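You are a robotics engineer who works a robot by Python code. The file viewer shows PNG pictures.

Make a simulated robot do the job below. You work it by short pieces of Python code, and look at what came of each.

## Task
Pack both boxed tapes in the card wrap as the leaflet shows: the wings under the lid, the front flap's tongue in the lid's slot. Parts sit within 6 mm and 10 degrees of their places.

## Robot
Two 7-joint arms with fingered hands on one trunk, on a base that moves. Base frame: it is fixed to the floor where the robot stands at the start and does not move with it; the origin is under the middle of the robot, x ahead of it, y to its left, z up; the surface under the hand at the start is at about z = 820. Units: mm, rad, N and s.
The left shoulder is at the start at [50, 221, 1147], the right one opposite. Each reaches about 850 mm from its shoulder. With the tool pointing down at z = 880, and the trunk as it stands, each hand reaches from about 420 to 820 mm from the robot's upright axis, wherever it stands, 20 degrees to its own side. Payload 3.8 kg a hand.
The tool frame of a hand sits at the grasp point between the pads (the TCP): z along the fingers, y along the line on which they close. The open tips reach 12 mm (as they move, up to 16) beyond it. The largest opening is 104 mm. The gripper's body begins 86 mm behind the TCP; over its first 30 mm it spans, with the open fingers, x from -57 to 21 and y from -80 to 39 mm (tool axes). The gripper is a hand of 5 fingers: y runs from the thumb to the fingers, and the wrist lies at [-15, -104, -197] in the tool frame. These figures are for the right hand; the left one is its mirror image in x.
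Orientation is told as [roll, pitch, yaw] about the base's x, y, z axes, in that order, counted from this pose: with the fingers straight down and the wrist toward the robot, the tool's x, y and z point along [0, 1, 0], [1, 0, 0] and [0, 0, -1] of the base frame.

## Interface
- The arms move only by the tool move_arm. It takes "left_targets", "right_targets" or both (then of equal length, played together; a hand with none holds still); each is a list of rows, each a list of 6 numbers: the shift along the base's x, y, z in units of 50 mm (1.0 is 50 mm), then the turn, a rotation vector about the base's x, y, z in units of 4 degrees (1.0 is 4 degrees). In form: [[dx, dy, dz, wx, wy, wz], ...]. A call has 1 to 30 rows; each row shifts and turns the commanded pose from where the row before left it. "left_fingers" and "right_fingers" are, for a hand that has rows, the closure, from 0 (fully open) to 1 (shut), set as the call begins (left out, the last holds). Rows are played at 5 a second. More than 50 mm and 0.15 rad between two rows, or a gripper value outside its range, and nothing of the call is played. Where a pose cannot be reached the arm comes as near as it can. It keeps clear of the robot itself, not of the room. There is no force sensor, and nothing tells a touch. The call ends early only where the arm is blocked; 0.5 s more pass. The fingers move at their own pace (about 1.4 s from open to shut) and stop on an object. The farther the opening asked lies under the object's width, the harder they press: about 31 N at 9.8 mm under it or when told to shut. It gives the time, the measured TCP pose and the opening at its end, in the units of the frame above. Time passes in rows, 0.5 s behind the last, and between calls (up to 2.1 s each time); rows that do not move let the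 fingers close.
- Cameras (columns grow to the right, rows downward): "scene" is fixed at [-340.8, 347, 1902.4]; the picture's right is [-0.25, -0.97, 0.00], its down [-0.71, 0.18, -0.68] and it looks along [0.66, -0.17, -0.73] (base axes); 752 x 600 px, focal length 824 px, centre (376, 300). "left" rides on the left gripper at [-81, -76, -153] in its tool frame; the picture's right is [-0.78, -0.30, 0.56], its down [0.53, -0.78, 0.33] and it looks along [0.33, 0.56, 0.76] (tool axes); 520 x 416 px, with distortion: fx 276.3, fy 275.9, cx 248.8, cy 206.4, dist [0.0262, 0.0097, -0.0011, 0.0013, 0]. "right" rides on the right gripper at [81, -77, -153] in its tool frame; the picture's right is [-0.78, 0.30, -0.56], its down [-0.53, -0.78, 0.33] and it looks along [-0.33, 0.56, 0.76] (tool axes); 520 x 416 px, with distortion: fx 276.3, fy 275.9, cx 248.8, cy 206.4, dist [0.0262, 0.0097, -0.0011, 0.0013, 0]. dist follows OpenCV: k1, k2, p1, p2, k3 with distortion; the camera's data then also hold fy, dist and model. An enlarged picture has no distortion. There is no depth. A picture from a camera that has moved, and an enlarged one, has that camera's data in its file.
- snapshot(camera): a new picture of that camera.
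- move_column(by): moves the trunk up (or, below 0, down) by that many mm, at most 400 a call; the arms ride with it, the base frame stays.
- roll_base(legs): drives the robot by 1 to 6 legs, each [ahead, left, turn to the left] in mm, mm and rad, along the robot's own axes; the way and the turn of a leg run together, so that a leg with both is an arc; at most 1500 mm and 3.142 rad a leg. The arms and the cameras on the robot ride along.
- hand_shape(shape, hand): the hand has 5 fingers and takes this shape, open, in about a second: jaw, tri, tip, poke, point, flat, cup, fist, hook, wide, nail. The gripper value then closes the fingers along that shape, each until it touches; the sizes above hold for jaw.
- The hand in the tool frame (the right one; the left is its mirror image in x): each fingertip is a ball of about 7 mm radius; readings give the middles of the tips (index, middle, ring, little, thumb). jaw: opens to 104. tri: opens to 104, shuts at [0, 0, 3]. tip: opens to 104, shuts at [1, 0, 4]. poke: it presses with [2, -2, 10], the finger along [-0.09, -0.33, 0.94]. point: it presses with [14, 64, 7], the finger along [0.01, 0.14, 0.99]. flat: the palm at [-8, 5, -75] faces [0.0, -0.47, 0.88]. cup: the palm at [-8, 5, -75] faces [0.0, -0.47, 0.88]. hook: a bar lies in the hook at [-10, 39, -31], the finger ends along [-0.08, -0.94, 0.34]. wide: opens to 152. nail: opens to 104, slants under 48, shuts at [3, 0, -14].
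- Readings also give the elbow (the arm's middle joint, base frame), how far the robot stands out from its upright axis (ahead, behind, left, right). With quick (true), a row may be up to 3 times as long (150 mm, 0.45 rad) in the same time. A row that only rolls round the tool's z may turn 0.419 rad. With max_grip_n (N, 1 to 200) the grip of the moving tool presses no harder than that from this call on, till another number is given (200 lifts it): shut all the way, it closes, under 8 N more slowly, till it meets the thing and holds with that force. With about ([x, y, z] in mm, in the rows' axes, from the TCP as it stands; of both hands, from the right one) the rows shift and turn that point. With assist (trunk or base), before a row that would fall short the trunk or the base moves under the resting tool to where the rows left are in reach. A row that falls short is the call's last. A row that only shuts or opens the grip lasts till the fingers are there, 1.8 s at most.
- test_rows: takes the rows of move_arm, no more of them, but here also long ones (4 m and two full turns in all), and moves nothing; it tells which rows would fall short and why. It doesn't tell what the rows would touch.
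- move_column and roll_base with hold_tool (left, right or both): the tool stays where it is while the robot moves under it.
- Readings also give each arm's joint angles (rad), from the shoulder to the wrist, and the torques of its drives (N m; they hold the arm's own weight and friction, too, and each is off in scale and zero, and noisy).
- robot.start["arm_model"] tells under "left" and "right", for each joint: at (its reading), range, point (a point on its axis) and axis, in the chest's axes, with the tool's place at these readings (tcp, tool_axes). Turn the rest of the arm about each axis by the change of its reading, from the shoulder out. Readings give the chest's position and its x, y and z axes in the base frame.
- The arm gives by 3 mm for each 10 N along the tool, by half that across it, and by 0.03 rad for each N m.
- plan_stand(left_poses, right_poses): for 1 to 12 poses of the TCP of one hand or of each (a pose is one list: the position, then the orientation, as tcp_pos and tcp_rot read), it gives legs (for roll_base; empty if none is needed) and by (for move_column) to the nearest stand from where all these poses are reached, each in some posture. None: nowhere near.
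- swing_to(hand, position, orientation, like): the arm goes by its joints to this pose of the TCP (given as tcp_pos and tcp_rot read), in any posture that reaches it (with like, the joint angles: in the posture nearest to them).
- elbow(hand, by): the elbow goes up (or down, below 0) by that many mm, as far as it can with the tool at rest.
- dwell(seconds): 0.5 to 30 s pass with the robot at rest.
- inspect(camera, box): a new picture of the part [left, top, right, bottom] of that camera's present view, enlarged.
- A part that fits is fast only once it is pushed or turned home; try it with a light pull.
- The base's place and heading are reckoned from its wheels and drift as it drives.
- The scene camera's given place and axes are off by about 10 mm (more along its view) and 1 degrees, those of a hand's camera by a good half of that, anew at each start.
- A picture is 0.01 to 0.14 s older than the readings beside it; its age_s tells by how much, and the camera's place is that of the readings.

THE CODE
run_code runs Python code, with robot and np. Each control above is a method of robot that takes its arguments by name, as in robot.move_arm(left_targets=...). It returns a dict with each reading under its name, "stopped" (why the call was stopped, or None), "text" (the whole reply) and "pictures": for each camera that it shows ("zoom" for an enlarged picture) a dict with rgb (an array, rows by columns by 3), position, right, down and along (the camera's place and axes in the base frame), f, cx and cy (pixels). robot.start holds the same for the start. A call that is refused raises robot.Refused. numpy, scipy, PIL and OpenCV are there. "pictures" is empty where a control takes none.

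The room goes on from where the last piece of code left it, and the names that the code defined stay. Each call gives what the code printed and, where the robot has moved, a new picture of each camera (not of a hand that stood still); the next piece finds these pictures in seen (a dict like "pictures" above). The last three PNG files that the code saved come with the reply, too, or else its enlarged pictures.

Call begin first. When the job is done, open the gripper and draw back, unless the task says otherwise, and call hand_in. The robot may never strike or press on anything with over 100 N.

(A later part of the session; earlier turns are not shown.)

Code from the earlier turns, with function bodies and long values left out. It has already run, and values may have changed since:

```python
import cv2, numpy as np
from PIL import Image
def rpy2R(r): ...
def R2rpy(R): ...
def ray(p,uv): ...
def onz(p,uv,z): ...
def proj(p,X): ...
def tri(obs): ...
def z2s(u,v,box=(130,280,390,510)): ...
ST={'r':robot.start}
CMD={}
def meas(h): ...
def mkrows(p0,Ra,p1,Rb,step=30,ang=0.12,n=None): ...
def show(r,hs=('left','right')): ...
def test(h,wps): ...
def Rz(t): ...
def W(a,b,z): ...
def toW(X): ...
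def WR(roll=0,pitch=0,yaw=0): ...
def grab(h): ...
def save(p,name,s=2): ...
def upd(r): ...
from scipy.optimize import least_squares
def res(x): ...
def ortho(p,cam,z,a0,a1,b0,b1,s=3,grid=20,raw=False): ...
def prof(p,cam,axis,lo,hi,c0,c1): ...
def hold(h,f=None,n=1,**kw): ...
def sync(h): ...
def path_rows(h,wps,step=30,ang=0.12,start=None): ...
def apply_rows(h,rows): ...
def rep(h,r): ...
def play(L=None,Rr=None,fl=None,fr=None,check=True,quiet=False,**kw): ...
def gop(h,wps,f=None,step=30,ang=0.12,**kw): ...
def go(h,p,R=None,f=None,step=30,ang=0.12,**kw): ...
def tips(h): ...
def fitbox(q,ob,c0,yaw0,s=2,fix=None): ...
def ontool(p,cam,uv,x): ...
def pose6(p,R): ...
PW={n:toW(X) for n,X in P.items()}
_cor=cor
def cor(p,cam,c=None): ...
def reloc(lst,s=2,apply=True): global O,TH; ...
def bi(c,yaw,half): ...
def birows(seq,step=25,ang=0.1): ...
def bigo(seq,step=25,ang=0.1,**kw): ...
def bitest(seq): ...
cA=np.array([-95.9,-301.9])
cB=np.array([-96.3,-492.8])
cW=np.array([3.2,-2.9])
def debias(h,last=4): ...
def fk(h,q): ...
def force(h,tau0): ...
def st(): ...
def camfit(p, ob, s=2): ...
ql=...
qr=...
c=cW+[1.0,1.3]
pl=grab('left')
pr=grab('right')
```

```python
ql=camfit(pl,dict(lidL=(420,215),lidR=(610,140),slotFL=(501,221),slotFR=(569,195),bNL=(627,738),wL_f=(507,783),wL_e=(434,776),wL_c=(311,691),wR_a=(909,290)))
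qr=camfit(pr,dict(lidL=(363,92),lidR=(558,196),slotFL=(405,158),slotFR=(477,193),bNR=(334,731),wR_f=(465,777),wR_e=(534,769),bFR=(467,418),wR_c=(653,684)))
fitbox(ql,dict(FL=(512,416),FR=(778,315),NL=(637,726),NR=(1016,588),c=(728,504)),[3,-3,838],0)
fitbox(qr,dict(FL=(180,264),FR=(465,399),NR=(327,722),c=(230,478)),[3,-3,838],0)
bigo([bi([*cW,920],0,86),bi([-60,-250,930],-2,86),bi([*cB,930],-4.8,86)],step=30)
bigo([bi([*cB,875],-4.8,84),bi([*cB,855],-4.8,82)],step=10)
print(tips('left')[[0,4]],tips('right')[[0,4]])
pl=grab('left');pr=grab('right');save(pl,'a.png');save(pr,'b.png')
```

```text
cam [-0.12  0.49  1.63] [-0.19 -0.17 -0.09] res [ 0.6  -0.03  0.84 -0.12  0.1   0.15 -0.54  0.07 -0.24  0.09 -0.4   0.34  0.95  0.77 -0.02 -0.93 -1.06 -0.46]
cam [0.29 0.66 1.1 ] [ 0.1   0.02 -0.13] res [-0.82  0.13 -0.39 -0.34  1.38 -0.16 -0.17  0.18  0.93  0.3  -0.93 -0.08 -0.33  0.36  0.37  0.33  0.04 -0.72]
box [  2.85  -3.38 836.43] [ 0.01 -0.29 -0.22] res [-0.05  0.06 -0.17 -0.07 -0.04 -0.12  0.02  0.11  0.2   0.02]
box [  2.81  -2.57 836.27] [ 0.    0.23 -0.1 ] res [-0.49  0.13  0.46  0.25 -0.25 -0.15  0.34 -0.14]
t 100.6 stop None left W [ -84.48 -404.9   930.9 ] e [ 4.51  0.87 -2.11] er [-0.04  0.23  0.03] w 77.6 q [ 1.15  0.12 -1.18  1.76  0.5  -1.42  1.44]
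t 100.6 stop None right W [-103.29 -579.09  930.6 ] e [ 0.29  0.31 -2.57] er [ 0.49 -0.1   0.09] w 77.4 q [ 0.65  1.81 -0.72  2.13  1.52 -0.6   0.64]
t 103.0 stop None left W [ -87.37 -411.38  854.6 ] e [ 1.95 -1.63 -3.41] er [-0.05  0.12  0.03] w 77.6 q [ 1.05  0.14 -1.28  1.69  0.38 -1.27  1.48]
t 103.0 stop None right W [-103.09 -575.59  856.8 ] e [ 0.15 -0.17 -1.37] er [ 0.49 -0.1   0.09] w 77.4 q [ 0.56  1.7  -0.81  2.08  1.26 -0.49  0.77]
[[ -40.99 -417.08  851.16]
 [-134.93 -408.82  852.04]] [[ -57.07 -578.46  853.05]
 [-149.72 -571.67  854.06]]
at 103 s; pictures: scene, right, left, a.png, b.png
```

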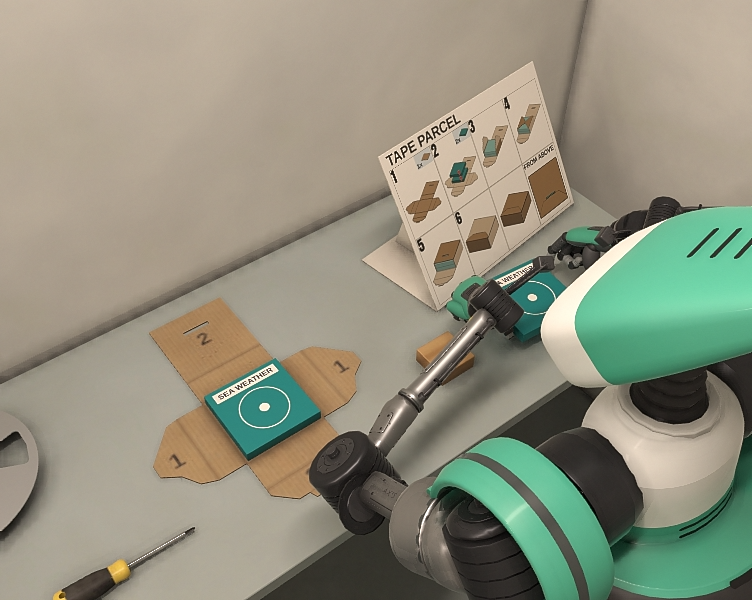

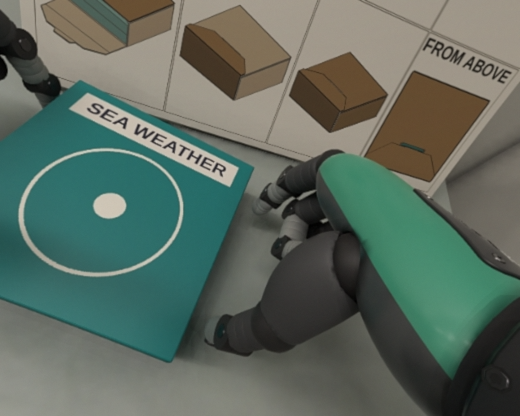

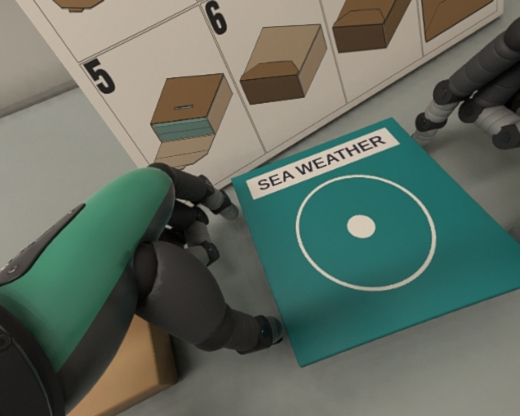

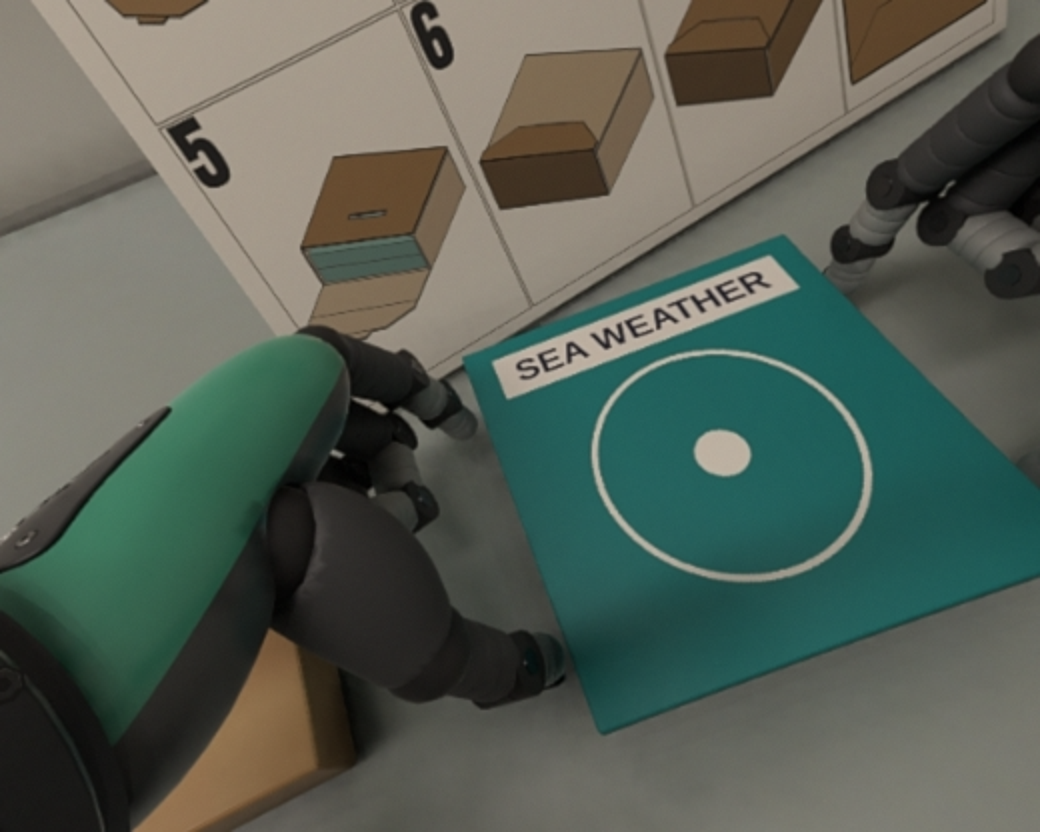

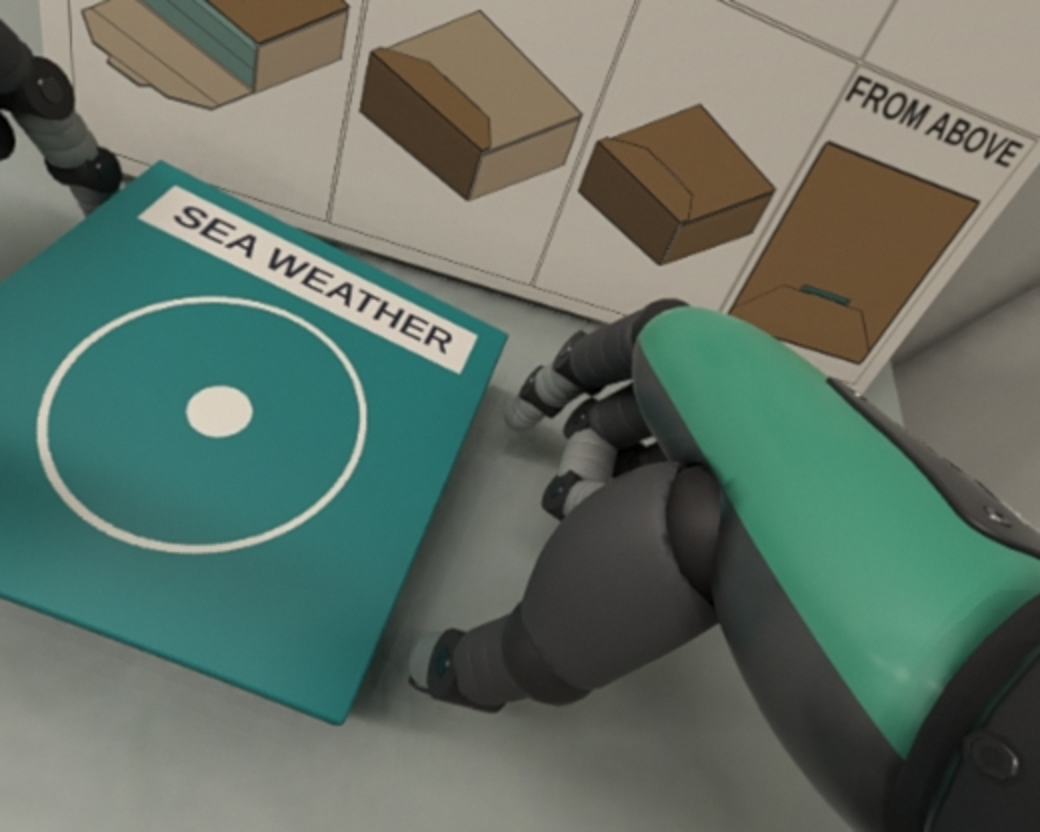

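```python
robot.inspect(camera='right',box=[350,60,510,195])
robot.inspect(camera='right',box=[20,0,140,80])
debias('left',2);debias('right',2)
fitbox(cor(pl,'left'),dict(FL=(464,357),FR=(783,235),NL=(604,731),c=(722,452)),[*cB,863],-5)
fitbox(cor(pr,'right'),dict(FL=(161,160),FR=(508,335),NR=(341,722),c=(219,411)),[*cB,863],-5)
bigo([bi([*cB,855],-4.8,77)],step=4)
T0={h:np.array(ST['r'][h+'_joint torques']) for h in CMD}
bigo([bi([*cB,855],-4.8,68)],step=2); st()
upd(robot.dwell(seconds=2.5)); st()
print(tips('left')[[0,4]],tips('right')[[0,4]])
bigo([bi([*cB,865],-4.8,67.5)],step=4); st()
```

```text
box [ -99.15 -492.09  864.73] [ 0.25 -0.39 -4.83] res [-0.25  0.1  -0.17 -0.08 -0.18 -0.22  0.56  0.26]
box [ -97.08 -490.59  864.56] [ 0.15  0.2  -5.24] res [-0.08  0.04 -0.23 -0.14 -0.13  0.17  0.39 -0.14]
t 103.8 stop None left W [ -91.17 -416.17  857.9 ] e [-1.43 -1.44 -0.11] er [0.02 0.29 0.03] w 77.6 q [ 1.05  0.12 -1.28  1.69  0.38 -1.28  1.48]
t 103.8 stop None right W [-103.31 -571.03  858.7 ] e [-0.49 -0.59  0.53] er [-0.1   0.3  -0.43] w 77.4 q [ 0.56  1.69 -0.81  2.09  1.22 -0.52  0.82]
t 105.4 stop None left W [ -90.46 -420.61  858.  ] e [ 0.03  3.09 -0.01] er [0.14 0.33 0.2 ] w 75.9 q [ 1.05  0.1  -1.28  1.67  0.37 -1.29  1.48]
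t 105.4 stop None right W [-103.19 -566.18  858.5 ] e [-1.12 -4.72  0.33] er [-0.74  0.29 -0.2 ] w 77.7 q [ 0.57  1.68 -0.8   2.1   1.19 -0.55  0.84]
   left w 75.9 F [-0.68 -5.07 -0.49] [1.2, 46.3, 4.0] [1.9, -46.6, 3.3]
   right w 77.7 F [1.22 7.95 0.89] [-0.8, 46.2, 3.4] [-2.0, -47.4, 3.1]
   left w 76.0 F [-0.34 -5.74 -0.81] [1.8, 43.5, 4.0] [3.3, -44.4, 2.7]
   right w 72.9 F [0.66 7.44 0.63] [-2.0, 41.5, 3.8] [-3.1, -41.6, 2.6]
[[ -46.98 -424.87  854.41]
 [-134.42 -415.76  854.99]] [[ -60.83 -568.68  854.86]
 [-143.72 -562.65  856.23]]
t 109.0 stop None left W [ -89.47 -420.82  867.9 ] e [ 1.07  3.38 -0.11] er [ 0.16 -0.01  0.09] w 76.8 q [ 1.06  0.1  -1.26  1.68  0.38 -1.31  1.48]
t 109.0 stop None right W [-102.38 -564.79  869.2 ] e [-0.35 -3.82  1.03] er [-0.73  0.41 -0.2 ] w 73.7 q [ 0.58  1.69 -0.78  2.12  1.22 -0.56  0.84]
   left w 76.8 F [-0.9  -5.78  0.71] [2.1, 43.5, 3.8] [3.3, -44.4, 2.7]
   right w 73.7 F [0.33 7.39 1.82] [-1.9, 43.5, 3.7] [-3.0, -43.5, 3.3]
at 109 s; pictures: scene, right, left, 160_zoom.png, 161_zoom.png
```

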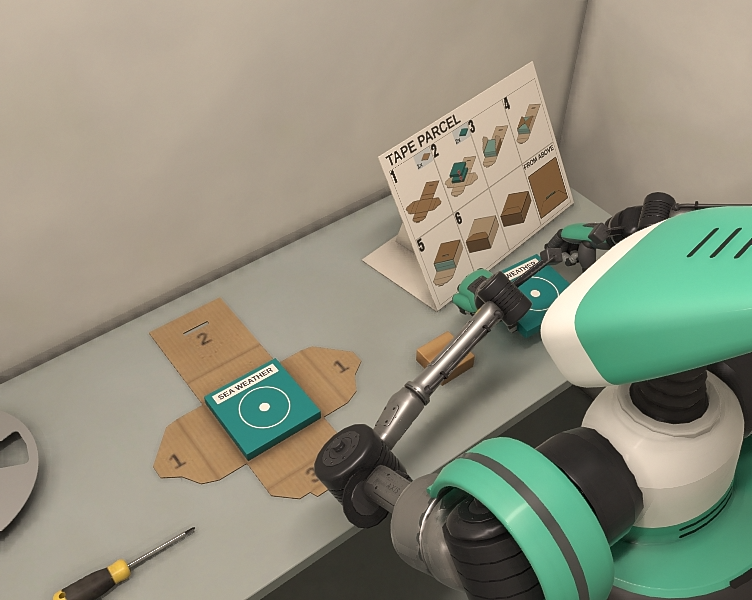

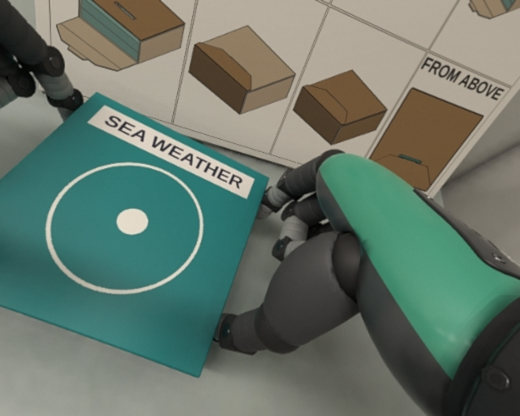

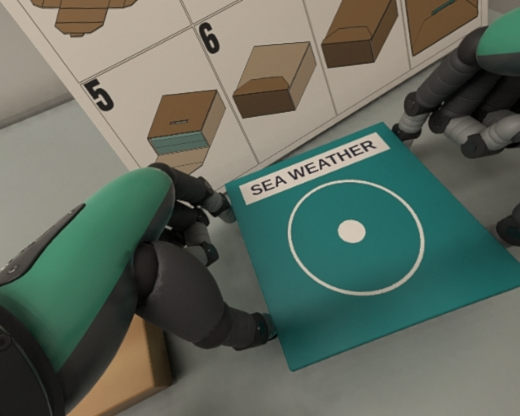

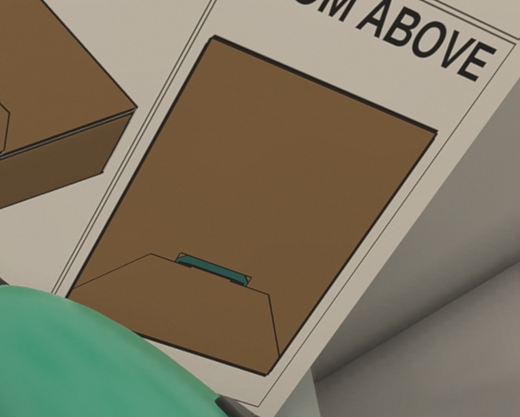

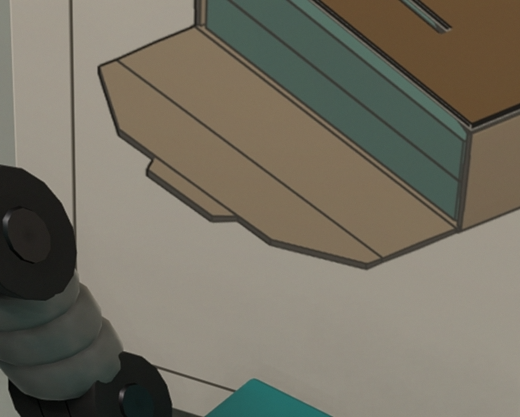

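```python
bigo([bi([cB[0]-5,cB[1],885],-4.8,67),bi([-95,-300,885],-3,67)],step=10); st()
bigo([bi([-50,-150,885],-1.5,67)],step=10); st()
bigo([bi([*c,885],-.3,67),bi([*c,862],-.3,67)],step=10); st()
pl=grab('left');pr=grab('right');save(pl,'a.png');save(pr,'b.png')
```

```text
t 114.0 stop None left W [ -92.56 -229.18  888.2 ] e [-1.13  2.57  0.19] er [ 0.51 -0.03  0.29] w 77.3 q [ 0.96  0.71 -1.08  2.17  0.58 -1.25  1.38]
t 114.0 stop None right W [-100.11 -370.55  888.7 ] e [-1.55 -2.74  0.53] er [-0.63  0.21 -0.57] w 74.7 q [ 0.75  1.08 -0.81  2.3   0.71 -1.22  1.21]
   left w 77.3 F [-4.89  1.3   0.72] [2.4, 44.9, 4.5] [4.0, -44.2, 2.9]
   right w 74.7 F [ 1.69 17.27  4.13] [-1.5, 43.9, 4.3] [-3.9, -44.7, 3.5]
t 117.6 stop None left W [-49.32 -79.72 886.4 ] e [-1.11  1.97 -1.61] er [ 0.11 -0.06  0.11] w 77.4 q [ 0.89  1.13 -0.94  2.1   0.93 -0.92  1.08]
t 117.6 stop None right W [ -51.02 -220.88  886.8 ] e [ 0.76 -3.   -1.37] er [-0.46  0.3  -0.75] w 75.0 q [ 0.97  0.5  -1.02  1.98  0.5  -1.45  1.25]
   left w 77.4 F [-10.72   8.67   5.44] [2.4, 44.9, 4.5] [2.2, -44.8, 3.6]
   right w 75.0 F [ 0.35 20.35  9.37] [-1.5, 43.9, 4.3] [-3.9, -44.7, 3.5]
t 121.8 stop None left W [  4.15  69.27 866.3 ] e [-0.41  2.53  1.29] er [ 0.45 -0.06 -0.17] w 77.5 q [ 0.89  1.27 -0.92  1.74  1.41 -0.73  0.51]
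t 121.8 stop None right W [  4.66 -73.6  863.1 ] e [ 0.81 -4.1  -2.07] er [-0.65 -0.05 -0.86] w 75.4 q [ 1.12  0.01 -1.15  1.38  0.39 -1.32  1.26]
   left w 77.5 F [-16.2    6.75   9.31] [2.4, 44.9, 4.5] [2.2, -44.8, 3.6]
   right w 75.4 F [-4.26 18.47 12.89] [-1.5, 43.9, 4.3] [-3.9, -44.7, 3.5]
at 122 s; pictures: scene, right, left, a.png, b.png
```

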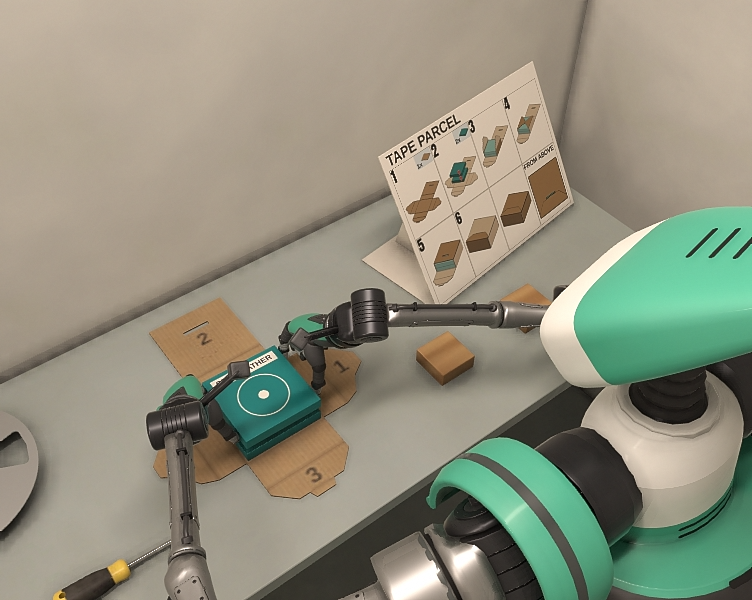

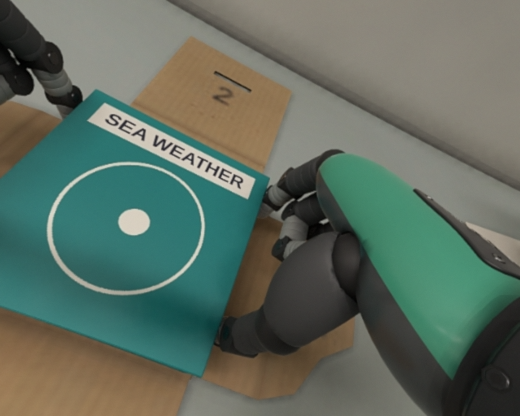

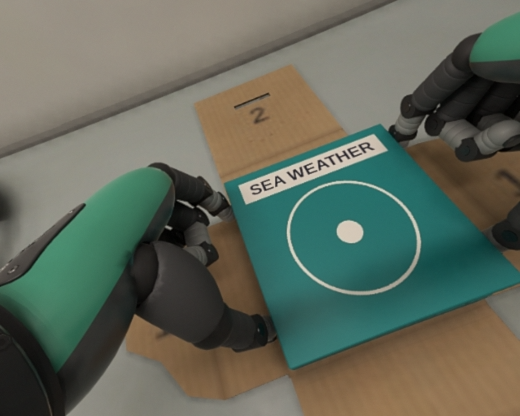

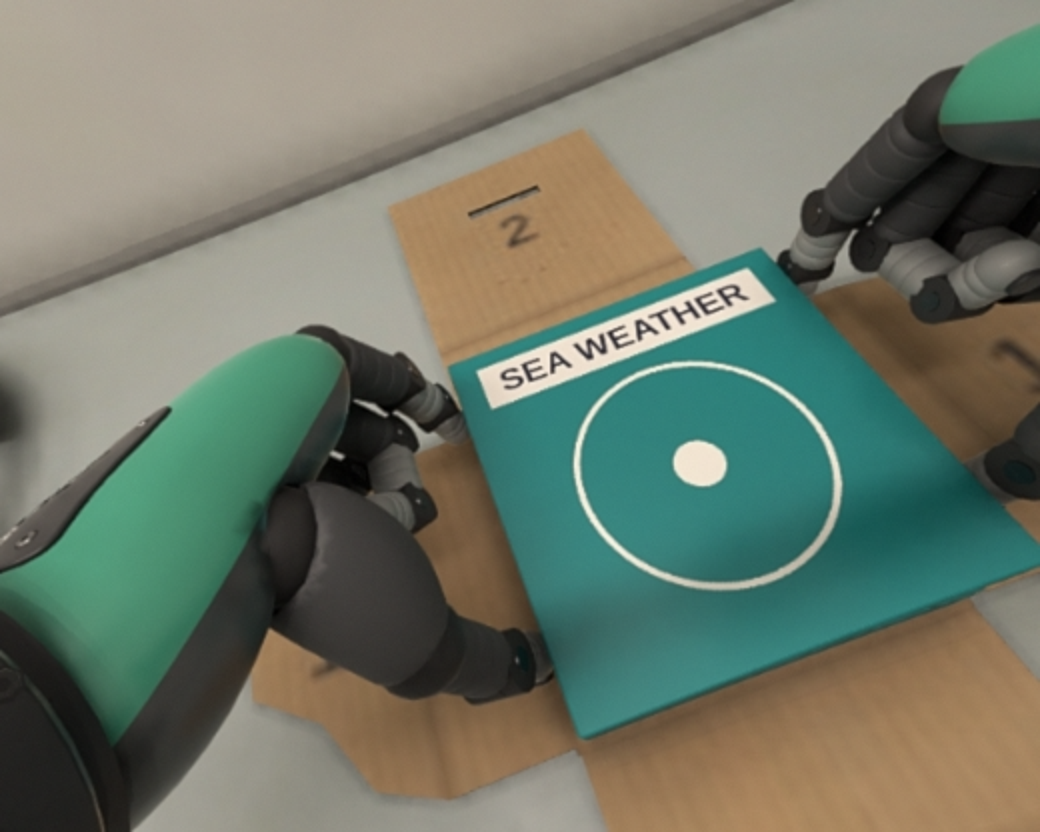

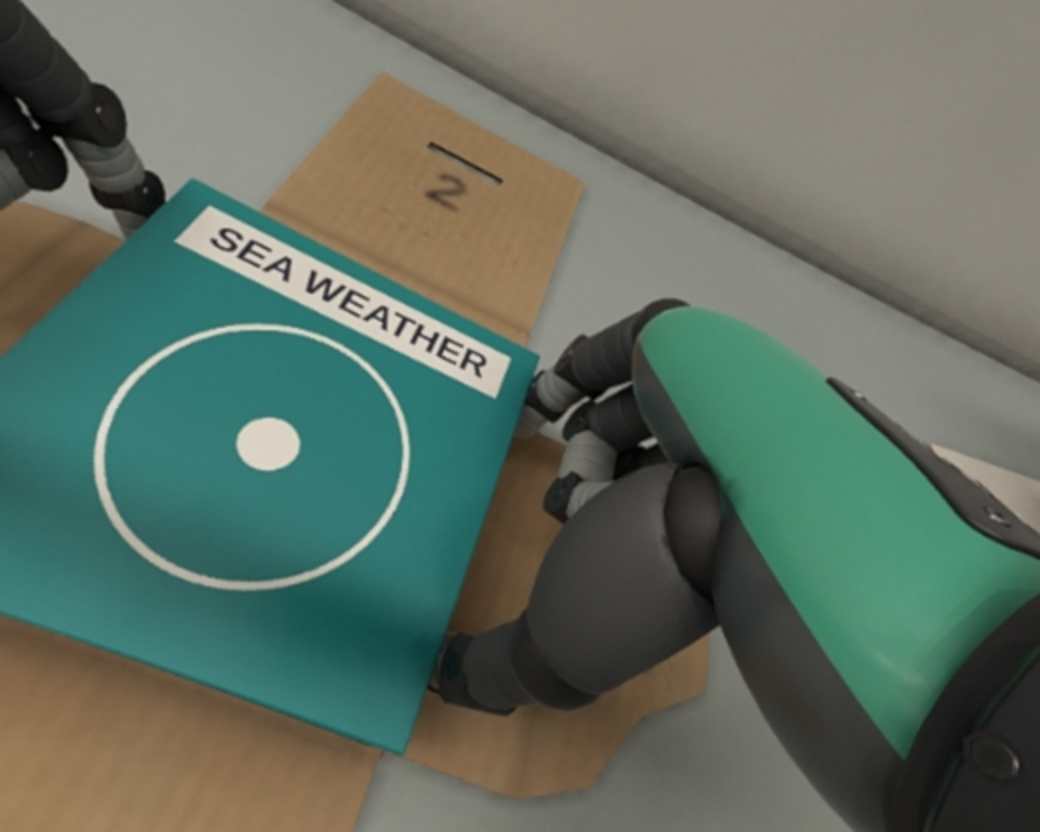

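```python
ql=camfit(pl,dict(lidL=(389,207),lidR=(583,129),slotFL=(468,213),slotFR=(538,185),bNL=(577,749),wL_f=(452,799),wL_e=(377,793),wL_c=(254,702),bNR=(972,595)))
qr=camfit(pr,dict(lidL=(384,72),lidR=(584,183),slotFL=(430,143),slotFR=(503,179),bNR=(383,753),wR_f=(517,798),wR_e=(592,790),wR_c=(705,693)))
x1=fitbox(ql,dict(FL=(449,366),FR=(761,248),NL=(584,738),c=(700,463.5)),[3,-3,870],0)
x2=fitbox(qr,dict(FL=(191,178),FR=(540,354),NR=(403,752),c=(268,444)),[3,-3,870],0)
xm=(x1+x2)/2
c2=c+cW-xm[:2]; y2=-.3-np.degrees(xm[5]); zz=862-(xm[2]-855); print(c2,y2,zz)
assert np.linalg.norm(c2-c)<5 and abs(y2)<3 and 842<zz<852
bigo([bi([*c2,zz+5],y2,67)],step=4); T0={h:np.array(ST['r'][h+'_joint torques']) for h in CMD}
bigo([bi([*c2,zz],y2,67)],step=2); st()
bigo([bi([*c2,zz],y2,74),bi([*c2,zz+1],y2,82)],step=2); st()
bigo([bi([*c2,900],y2,86)],step=12)
pl=grab('left');pr=grab('right');save(pl,'a.png');save(pr,'b.png')
```

```text
cam [-0.17  0.74  0.57] [-0.03 -0.13  0.02] res [-0.6   0.53 -0.22 -0.28  0.12  0.01 -0.72  0.13  0.53  0.04 -0.42 -0.03  0.65  0.   -0.19 -1.05  0.09  0.81]
cam [-0.39 -0.35  1.08] [ 0.07 -0.11 -0.31] res [-1.34  0.44  0.15 -0.09  0.76 -0.53  0.05  0.48  0.36 -0.3   0.38  0.28 -1.21 -0.36  0.63  0.22]
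box [  1.5   -4.59 869.62] [ 1.85 -1.81  0.12] res [-0.35  0.15 -0.09 -0.04 -0.16 -0.25  0.56  0.23]
box [  1.88  -3.89 869.85] [ 1.05 -1.96  0.19] res [ 0.07 -0.01 -0.23 -0.18 -0.06  0.13  0.18 -0.  ]
[ 5.71 -0.26] -0.4554583218955103 847.262804332456
t 122.8 stop None left W [  6.16  70.91 857.1 ] e [-0.09  2.83  1.82] er [ 0.45 -0.12 -0.02] w 77.5 q [ 0.88  1.26 -0.92  1.72  1.41 -0.71  0.49]
t 122.8 stop None right W [  5.71 -72.42 853.3 ] e [ 0.54 -4.25 -2.13] er [-0.65 -0.05 -0.71] w 75.4 q [ 1.11  0.   -1.16  1.36  0.38 -1.3   1.26]
t 123.8 stop None left W [  5.71  70.89 852.7 ] e [-0.54  2.81  2.42] er [ 0.39 -0.    0.04] w 77.9 q [ 0.87  1.25 -0.92  1.71  1.41 -0.7   0.49]
t 123.8 stop None right W [  6.63 -72.06 853.4 ] e [ 1.46 -3.89  2.97] er [-0.42 -0.4  -0.59] w 75.0 q [ 1.1   0.   -1.16  1.35  0.37 -1.28  1.26]
   left w 77.9 F [ 0.07 -0.08 -1.98] [2.4, 44.9, 4.5] [2.2, -44.8, 3.6]
   right w 75.0 F [ 1.69  0.24 -6.65] [-0.9, 43.7, 3.6] [-3.1, -46.0, 1.8]
t 126.5 stop None left W [  8.05  82.18 851.6 ] e [ 1.68 -0.9   0.32] er [ 0.11 -0.06 -0.42] w 79.4 q [ 0.86  1.26 -0.91  1.69  1.47 -0.69  0.42]
t 126.5 stop None right W [  5.06 -82.81 851.7 ] e [0.01 0.36 0.27] er [-0.3  -0.11 -0.25] w 77.2 q [ 1.09  0.04 -1.15  1.4   0.38 -1.29  1.25]
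   left w 79.4 F [ 0.4   7.38 -0.31] [-0.8, 46.5, 4.3] [0.3, -45.6, 2.7]
   right w 77.2 F [ 0.96 -7.82 -1.52] [0.6, 45.3, 3.8] [0.1, -47.2, 3.7]
t 128.0 stop None left W [  6.47  86.34 903.9 ] e [ 0.06 -0.74  0.89] er [ 0.11 -0.06 -0.31] w 79.4 q [ 0.93  1.3  -0.86  1.73  1.5  -0.8   0.45]
t 128.0 stop None right W [  5.31 -85.53 902.4 ] e [ 0.29  1.64 -0.77] er [-0.3  -0.11 -0.25] w 77.2 q [ 1.16  0.04 -1.1   1.45  0.44 -1.39  1.24]
at 128 s; pictures: scene, right, left, a.png, b.png
```

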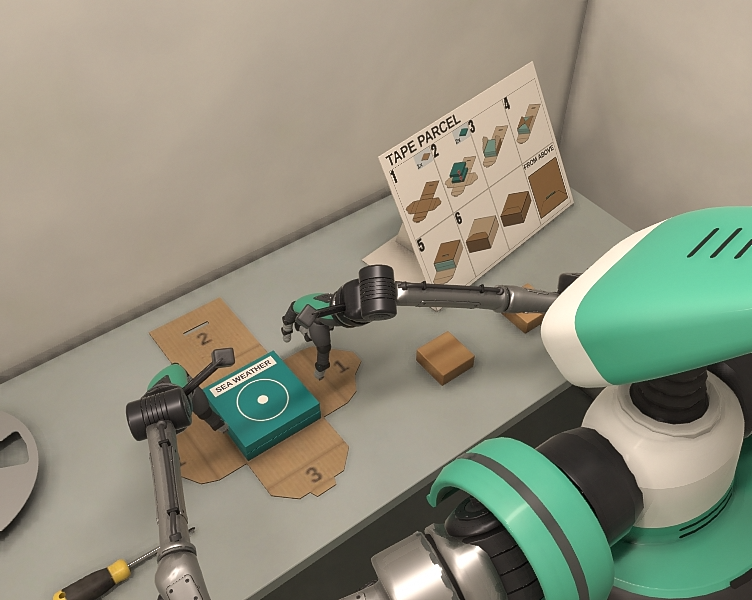

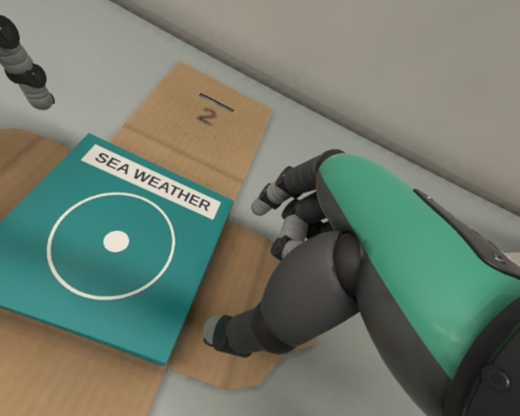

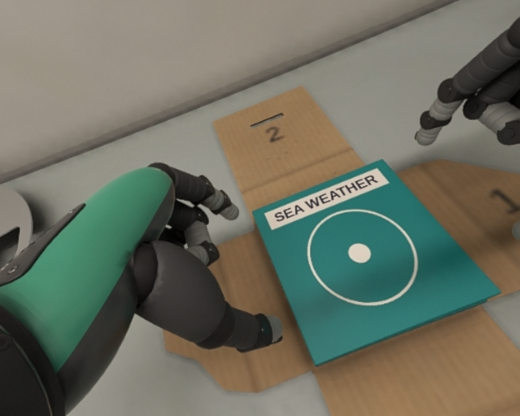

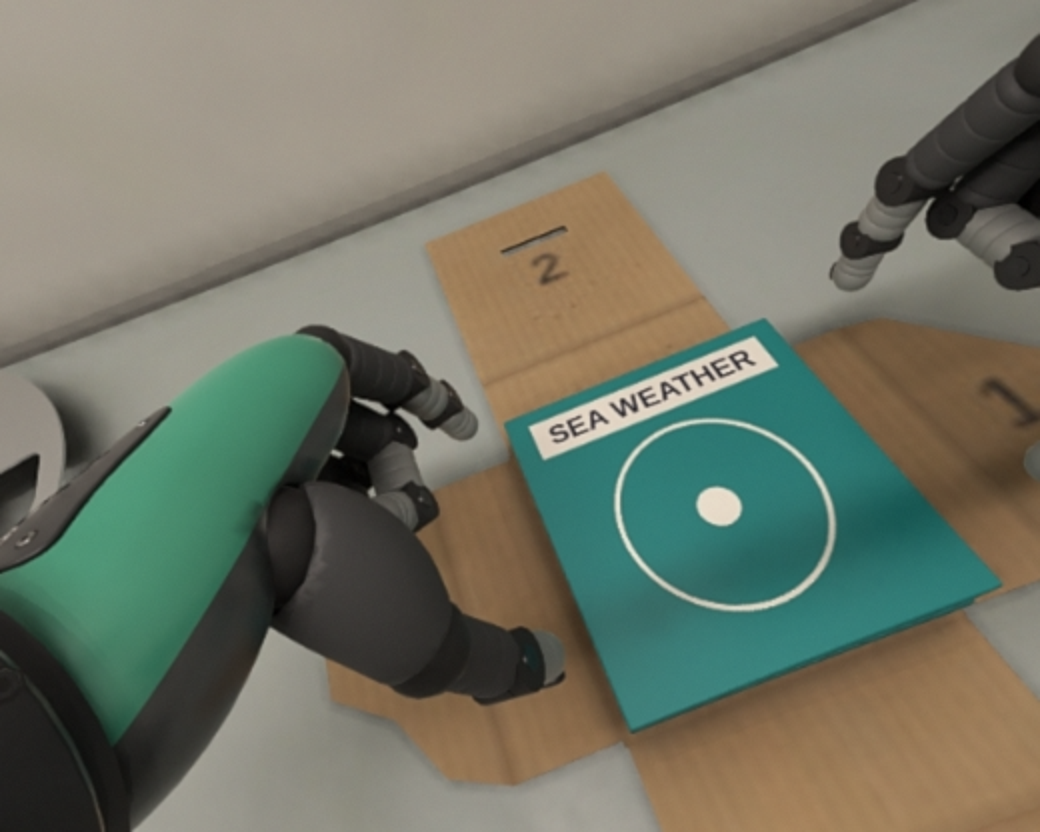

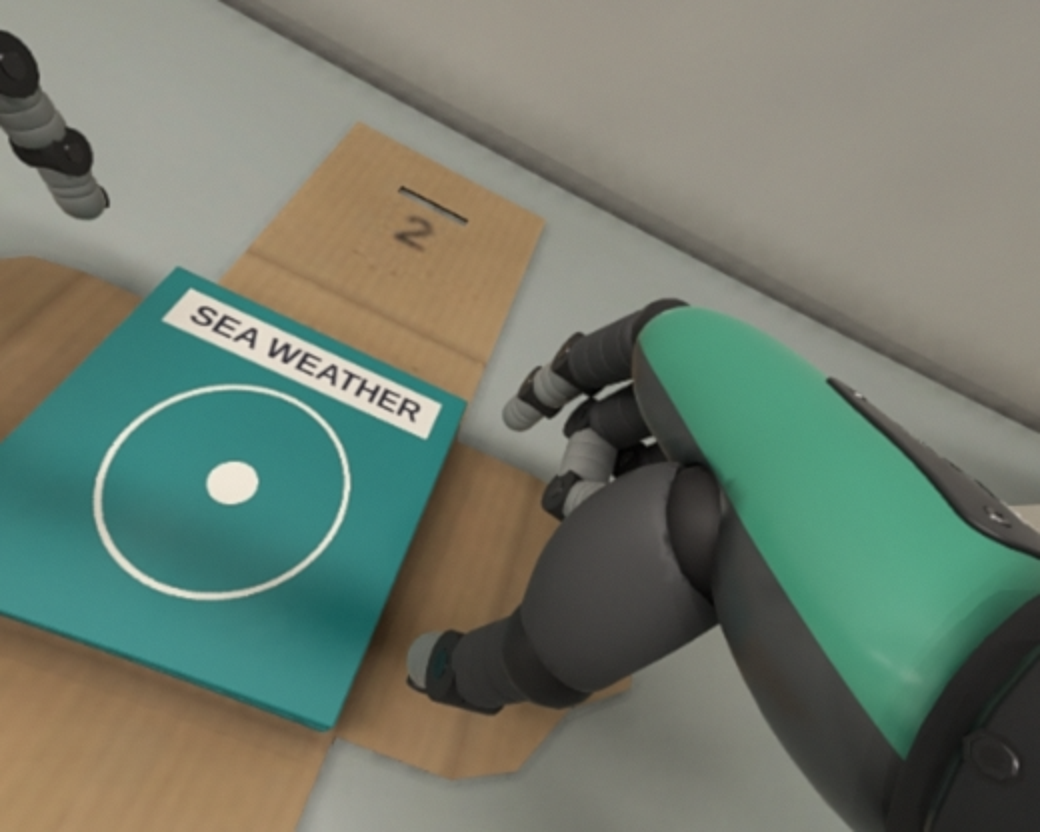

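```python
ql=camfit(pl,dict(lidL=(426,244),lidR=(605,172),slotFL=(501,250),slotFR=(565,226),bNL=(622,741),wL_f=(515,785),wL_e=(450,781),wL_c=(331,700),bNR=(964,610)))
qr=camfit(pr,dict(lidL=(359,122),lidR=(545,219),slotFL=(400,186),slotFR=(468,219),bNR=(335,737),wR_f=(454,780),wR_e=(519,771),wR_c=(631,687)))
x1=fitbox(ql,dict(FL=(504,423),FR=(765,318),NL=(632,728),NR=(1001,585),c=(719,506)),[3,-3,855],0)
x2=fitbox(qr,dict(FL=(178,267),FR=(467,403),NR=(331,727),c=(232.5,482.5)),[3,-3,855],0)
play(L=path_rows('left',[(W(40,0,925),WR(-10,0,0))]),Rr=path_rows('right',[(W(-20,-200,900),WR(50,0,10))]))
upd(robot.hand_shape(shape='nail',hand='left'))
r=hold('left',0.6); print(r['left_fingertips'])
pr=grab('right'); q=cor(pr,'right'); uv=proj(q,W(*tips('left')[[0,4]].mean(0)))[0]; print(uv)
def zoom(cam,X,size=100):
    p=robot.snapshot(camera=cam)['pictures'][cam]; u,v=proj(cor(p,cam),W(*X))[0]
    Hh,Ww=p['rgb'].shape[:2]; w=size/2; hh=w*Hh/Ww
    u=min(max(u,w),Ww-w); v=min(max(v,hh),Hh-hh)
    z=robot.inspect(camera=cam,box=[int(u-w),int(v-hh),int(u+w),int(v+hh)])['pictures']['zoom']; z['hand']=cam
    if cam!='scene': z['tool']=meas(cam)
    return z
Zn=zoom('right',tips('left')[[0,4]].mean(0),130)
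```

```text
cam [ 0.01 -0.03  0.19] [-0.13 -0.07 -0.19] res [-0.37  0.23  0.13 -0.19  0.25  0.49 -0.29 -0.17  1.    0.48 -0.46  0.1  -0.39 -0.34  0.19 -0.27 -0.16 -0.22]
cam [0.51 0.6  1.01] [ 0.04 -0.05 -0.12] res [-1.03 -0.21  0.06  0.29  0.82 -0.17 -0.14  0.24  0.61  0.39 -0.17 -0.9  -0.2  -0.05 -0.02  0.73]
box [  3.45  -2.35 856.54] [-0.1  -0.37  0.22] res [ 0.24 -0.19 -0.06  0.   -0.12  0.16 -0.01 -0.19  0.    0.19]
box [  3.16  -1.64 856.49] [ 0.21  0.48 -0.07] res [ 0.09 -0.02 -0.16 -0.09  0.02  0.08  0.02  0.  ]
t 129.6 stop None left W [ 38.55  -2.72 928.4 ] e [-1.45 -2.72  3.4 ] er [ 0.03  0.11 -0.47] w 79.4 q [ 1.14  0.99 -0.94  1.78  1.01 -1.16  0.76]
t 129.6 stop None right W [ -19.45 -200.04  901.  ] e [ 0.55 -0.04  1.  ] er [-0.27  0.3  -0.16] w 77.2 q [ 0.78  0.57 -0.79  1.78  1.06 -0.82  0.86]
[[-0.7, 26.8, -13.0], [8.2, -4.4, -47.9], [25.0, -7.2, -54.8], [36.1, -7.5, -62.0], [-0.8, -28.6, -15.5]]
[ 82.56 122.25]
at 132 s; pictures: scene, right, left, 196_zoom.png
```

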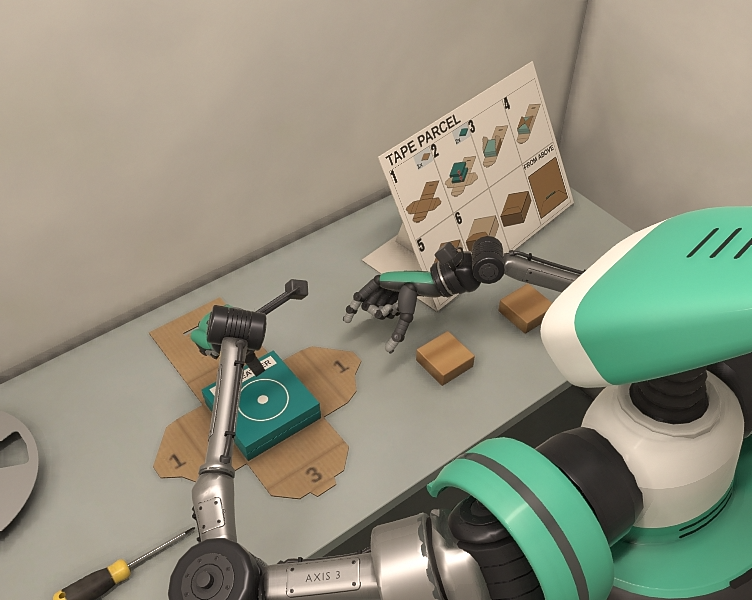

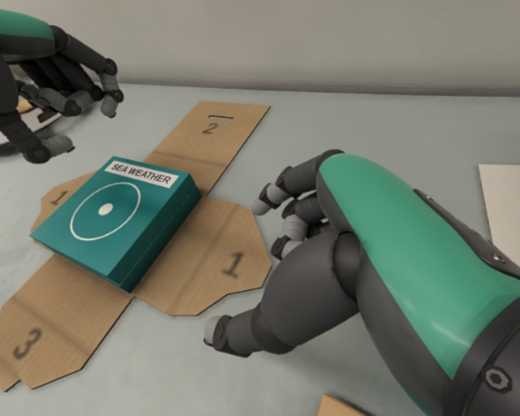

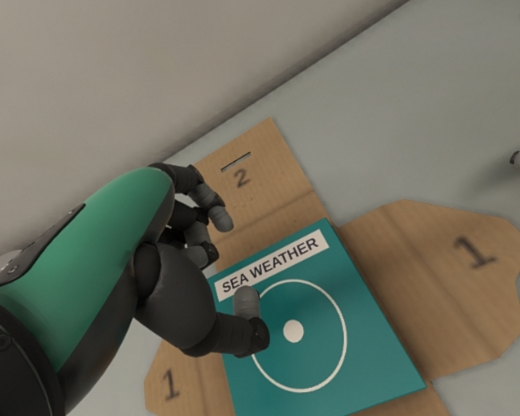

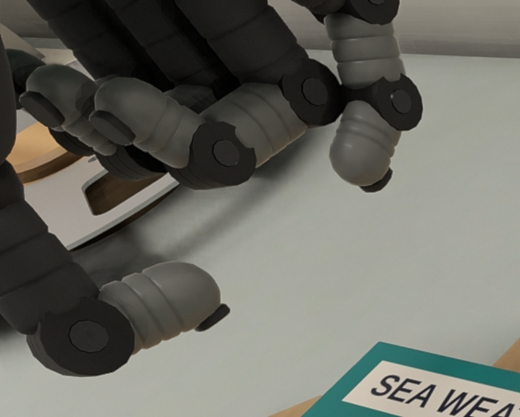

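```python
def planeview(p,cam,org,e1,e2,r1,r2,s=8,grid=10):
    q=cor(p,cam)
    V,U=np.meshgrid(np.arange(r2[0],r2[1],1/s)+.5/s,np.arange(r1[0],r1[1],1/s)+.5/s,indexing='ij')
    X=org+U.reshape(-1,1)*e1+V.reshape(-1,1)*e2
    uv=proj(q,X).reshape(*U.shape,2).astype(np.float32)-0.5
    im=np.ascontiguousarray(cv2.remap(p['rgb'],uv[...,0],uv[...,1],cv2.INTER_CUBIC))
    im=(255*(im/255.)**0.7).astype(np.uint8)
    for u in range(int(np.ceil(r1[0]/grid))*grid,int(r1[1])+1,grid):
        for v in range(int(np.ceil(r2[0]/grid))*grid,int(r2[1])+1,grid):
            cv2.circle(im,(int((u-r1[0])*s),int((v-r2[0])*s)),1,(255,255,0),-1)
        cv2.putText(im,str(u),(int((u-r1[0])*s)-10,12),0,.4,(255,255,0),1)
    for v in range(int(np.ceil(r2[0]/grid))*grid,int(r2[1])+1,grid): cv2.putText(im,str(v),(2,int((v-r2[0])*s)+4),0,.4,(255,255,0),1)
    return im
go('left',W(60,-60,925),WR(0,0,40))
zoomL=zoom('right',tips('left')[[0,4]].mean(0),170)
t,R=meas('left'); d=t-cor(zoomL,'right')['position']; print(d/np.linalg.norm(d)@R)
Image.fromarray(planeview(zoomL,'right',t-R[:,0],R[:,1],R[:,2],(-70,70),(-70,20),s=7)).save('a.png')
```

```text
t 134.0 stop None left W [ 59.01 -62.32 928.4 ] e [-0.99 -2.32  3.4 ] er [-0.01 -0.08 -0.25] w 42.0 q [ 1.32  0.54 -1.11  1.56  0.56 -1.78  1.46]
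[0.26 0.85 0.45]
at 134 s; pictures: scene, left, a.png
```

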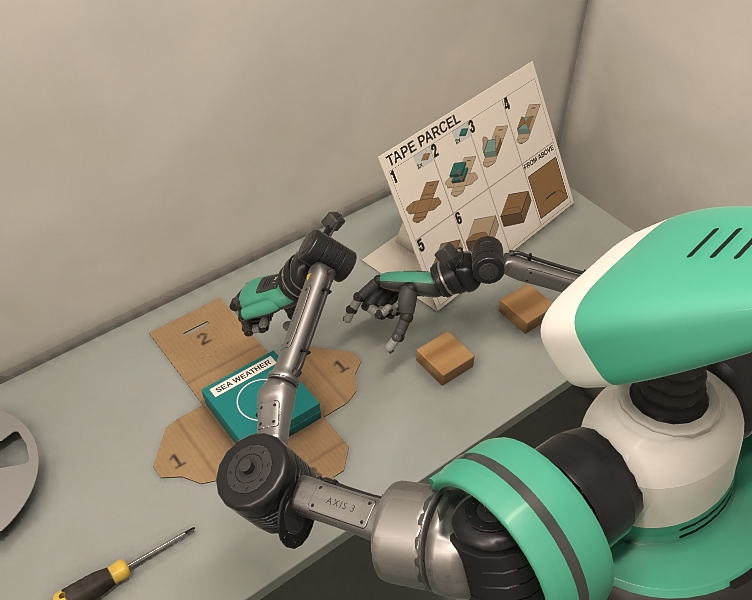

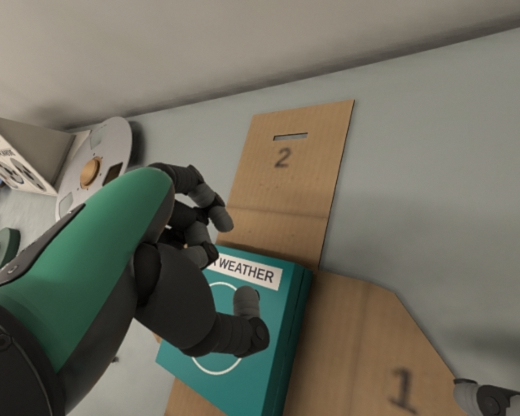

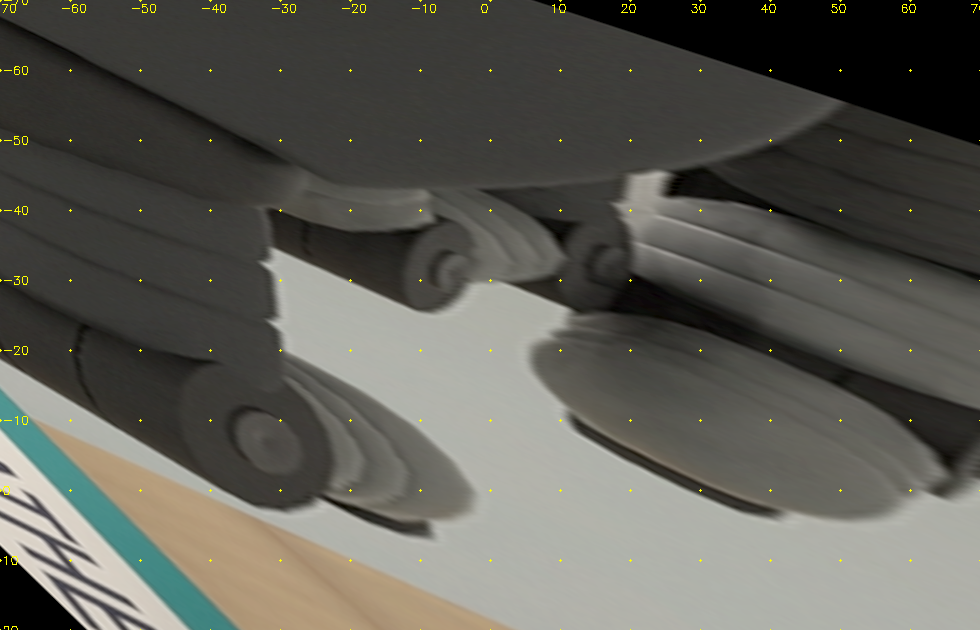

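```python
go('left',W(50,-50,925),WR(12,0,-35))
zoomL=zoom('right',tips('left')[[0,4]].mean(0),190)
t,R=meas('left'); d=t-cor(zoomL,'right')['position']; print(d/np.linalg.norm(d)@R, ST['r']['left_fingertips'])
Image.fromarray(planeview(zoomL,'right',t-R[:,0],R[:,1],R[:,2],(-70,70),(-70,20),s=7)).save('a.png')
z1=zoom('right',tips('left')[0],80);z2=zoom('right',tips('left')[4],80)
Image.fromarray(np.hstack([planeview(z2,'right',t-R[:,0],R[:,1],R[:,2],(-65,-10),(-40,5),s=10,grid=5),planeview(z1,'right',t-R[:,0],R[:,1],R[:,2],(10,55),(-40,5),s=10,grid=5)])).save('b.png')
```

```text
t 136.8 stop None left W [ 48.52 -51.51 926.3 ] e [-1.48 -1.51  1.3 ] er [-0.11  0.08 -0.54] w 42.0 q [ 1.31  0.87 -1.14  1.73  1.03 -1.12  0.15]
[ 0.78 -0.09  0.62] [[-0.7, 26.8, -13.0], [8.2, -4.4, -47.9], [25.0, -7.2, -54.8], [36.1, -7.5, -62.0], [-0.8, -28.6, -15.5]]
at 137 s; pictures: scene, left, a.png, b.png
```

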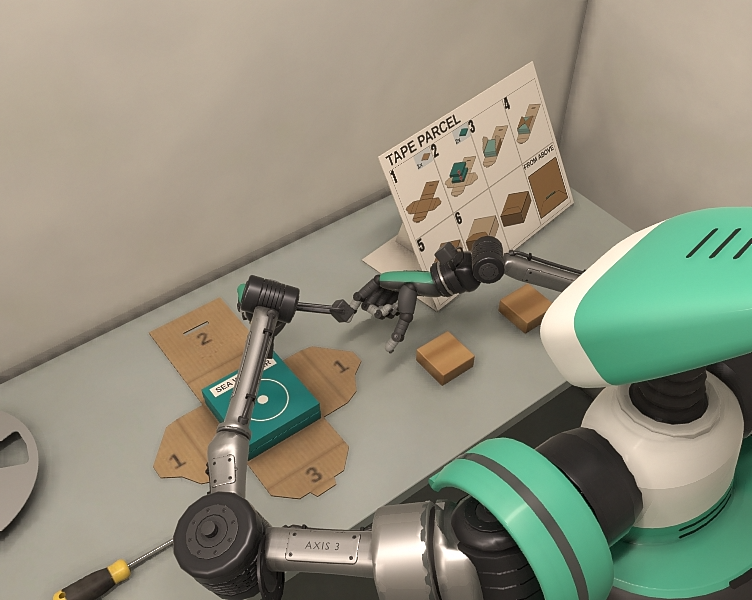

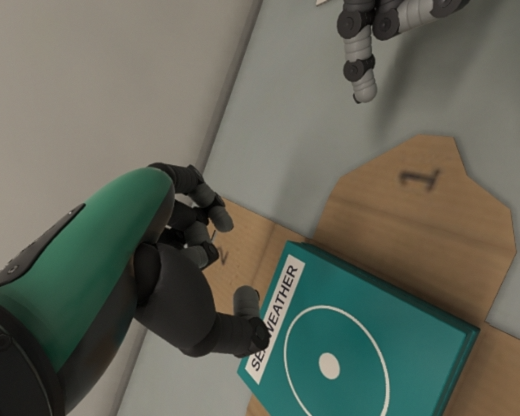

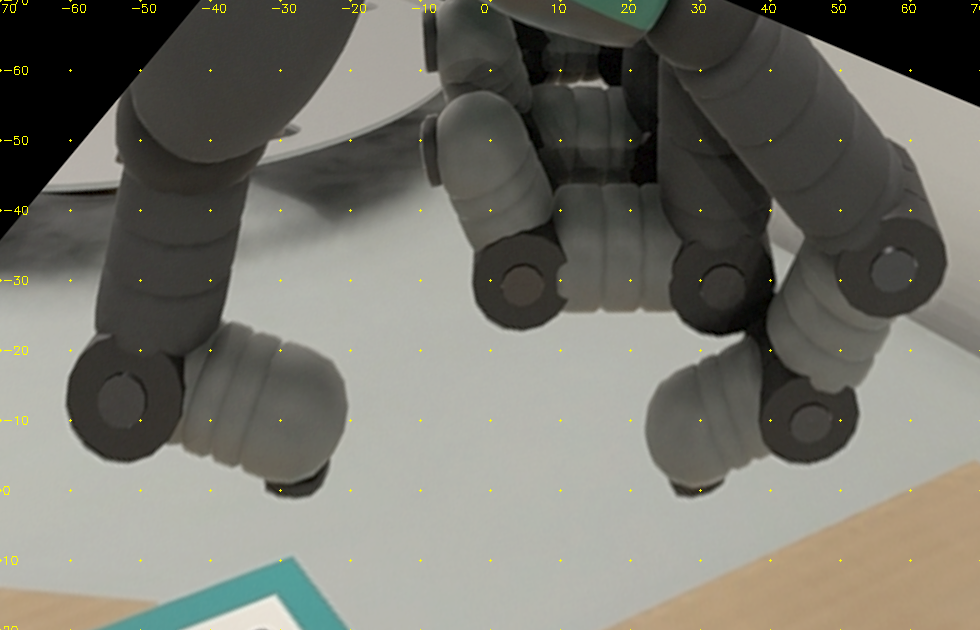

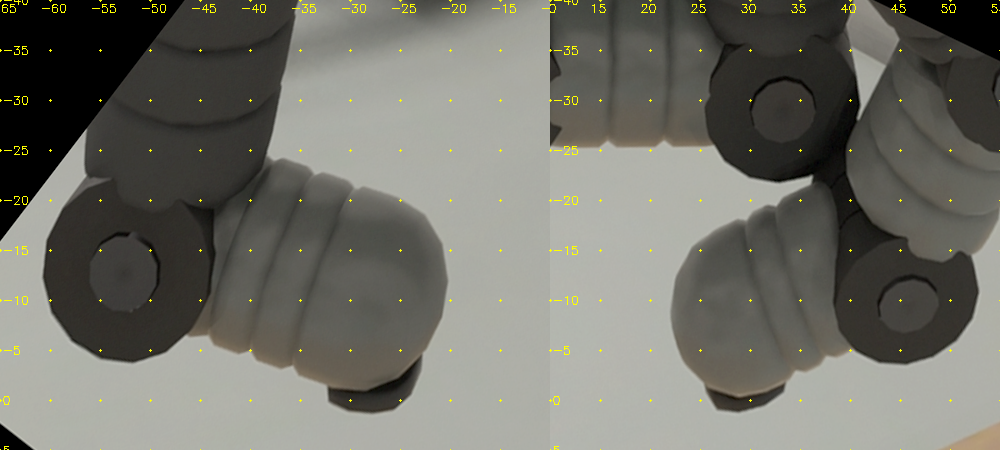

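```python
play(L=path_rows('left',[(W(-30,-30,990),WR(0,0,-20))]),Rr=path_rows('right',[(W(-40,-270,980),WR(0,0,20))]))
r=upd(robot.roll_base(legs=[[0,180,0]])); print(r['stopped'],r['robot x, y, heading'],toW([*r['robot x, y, heading'][:2],0]))
sync('left');sync('right')
upd(robot.hand_shape(shape='nail',hand='right'))
play(L=path_rows('left',[(W(-30,110,960),WR(0,0,-25))]),Rr=path_rows('right',[(W(-30,-130,960),WR(0,0,25))]),fr=0.6)
pl=grab('left');pr=grab('right');save(pl,'a.png');save(pr,'b.png')
print(ST['r']['right_fingertips'])
```

```text
t 138.9 stop None left W [-29.49 -31.21 991.5 ] e [ 0.51 -1.21  1.5 ] er [ 0.22 -0.08 -0.47] w 42.0 q [ 1.33  1.1  -1.01  2.02  1.18 -1.27  0.53]
t 138.9 stop None right W [ -38.97 -270.66  977.6 ] e [ 1.03 -0.66 -2.4 ] er [-0.27 -0.28 -0.36] w 77.2 q [ 1.24  0.58 -0.98  1.97  0.83 -1.54  0.75]
None [-30.7, 77.8, 0.383] [-548.98  -44.67    0.  ]
t 143.5 stop None left W [-27.38 109.67 960.6 ] e [ 2.62 -0.33  0.6 ] er [0.33 0.03 0.  ] w 42.0 q [ 1.28  1.04 -1.05  2.03  1.12 -1.23  0.53]
t 143.5 stop None right W [ -29.14 -131.58  960.1 ] e [ 0.86 -1.58  0.1 ] er [-0.03 -0.08 -0.03] w 40.9 q [ 1.18  0.7  -0.94  1.96  0.92 -1.42  0.58]
[[0.9, 26.8, -14.3], [-8.6, -4.2, -47.4], [-25.4, -7.0, -55.0], [-36.7, -8.3, -61.7], [0.9, -28.2, -14.5]]
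at 144 s; pictures: scene, right, left, a.png, b.png
```

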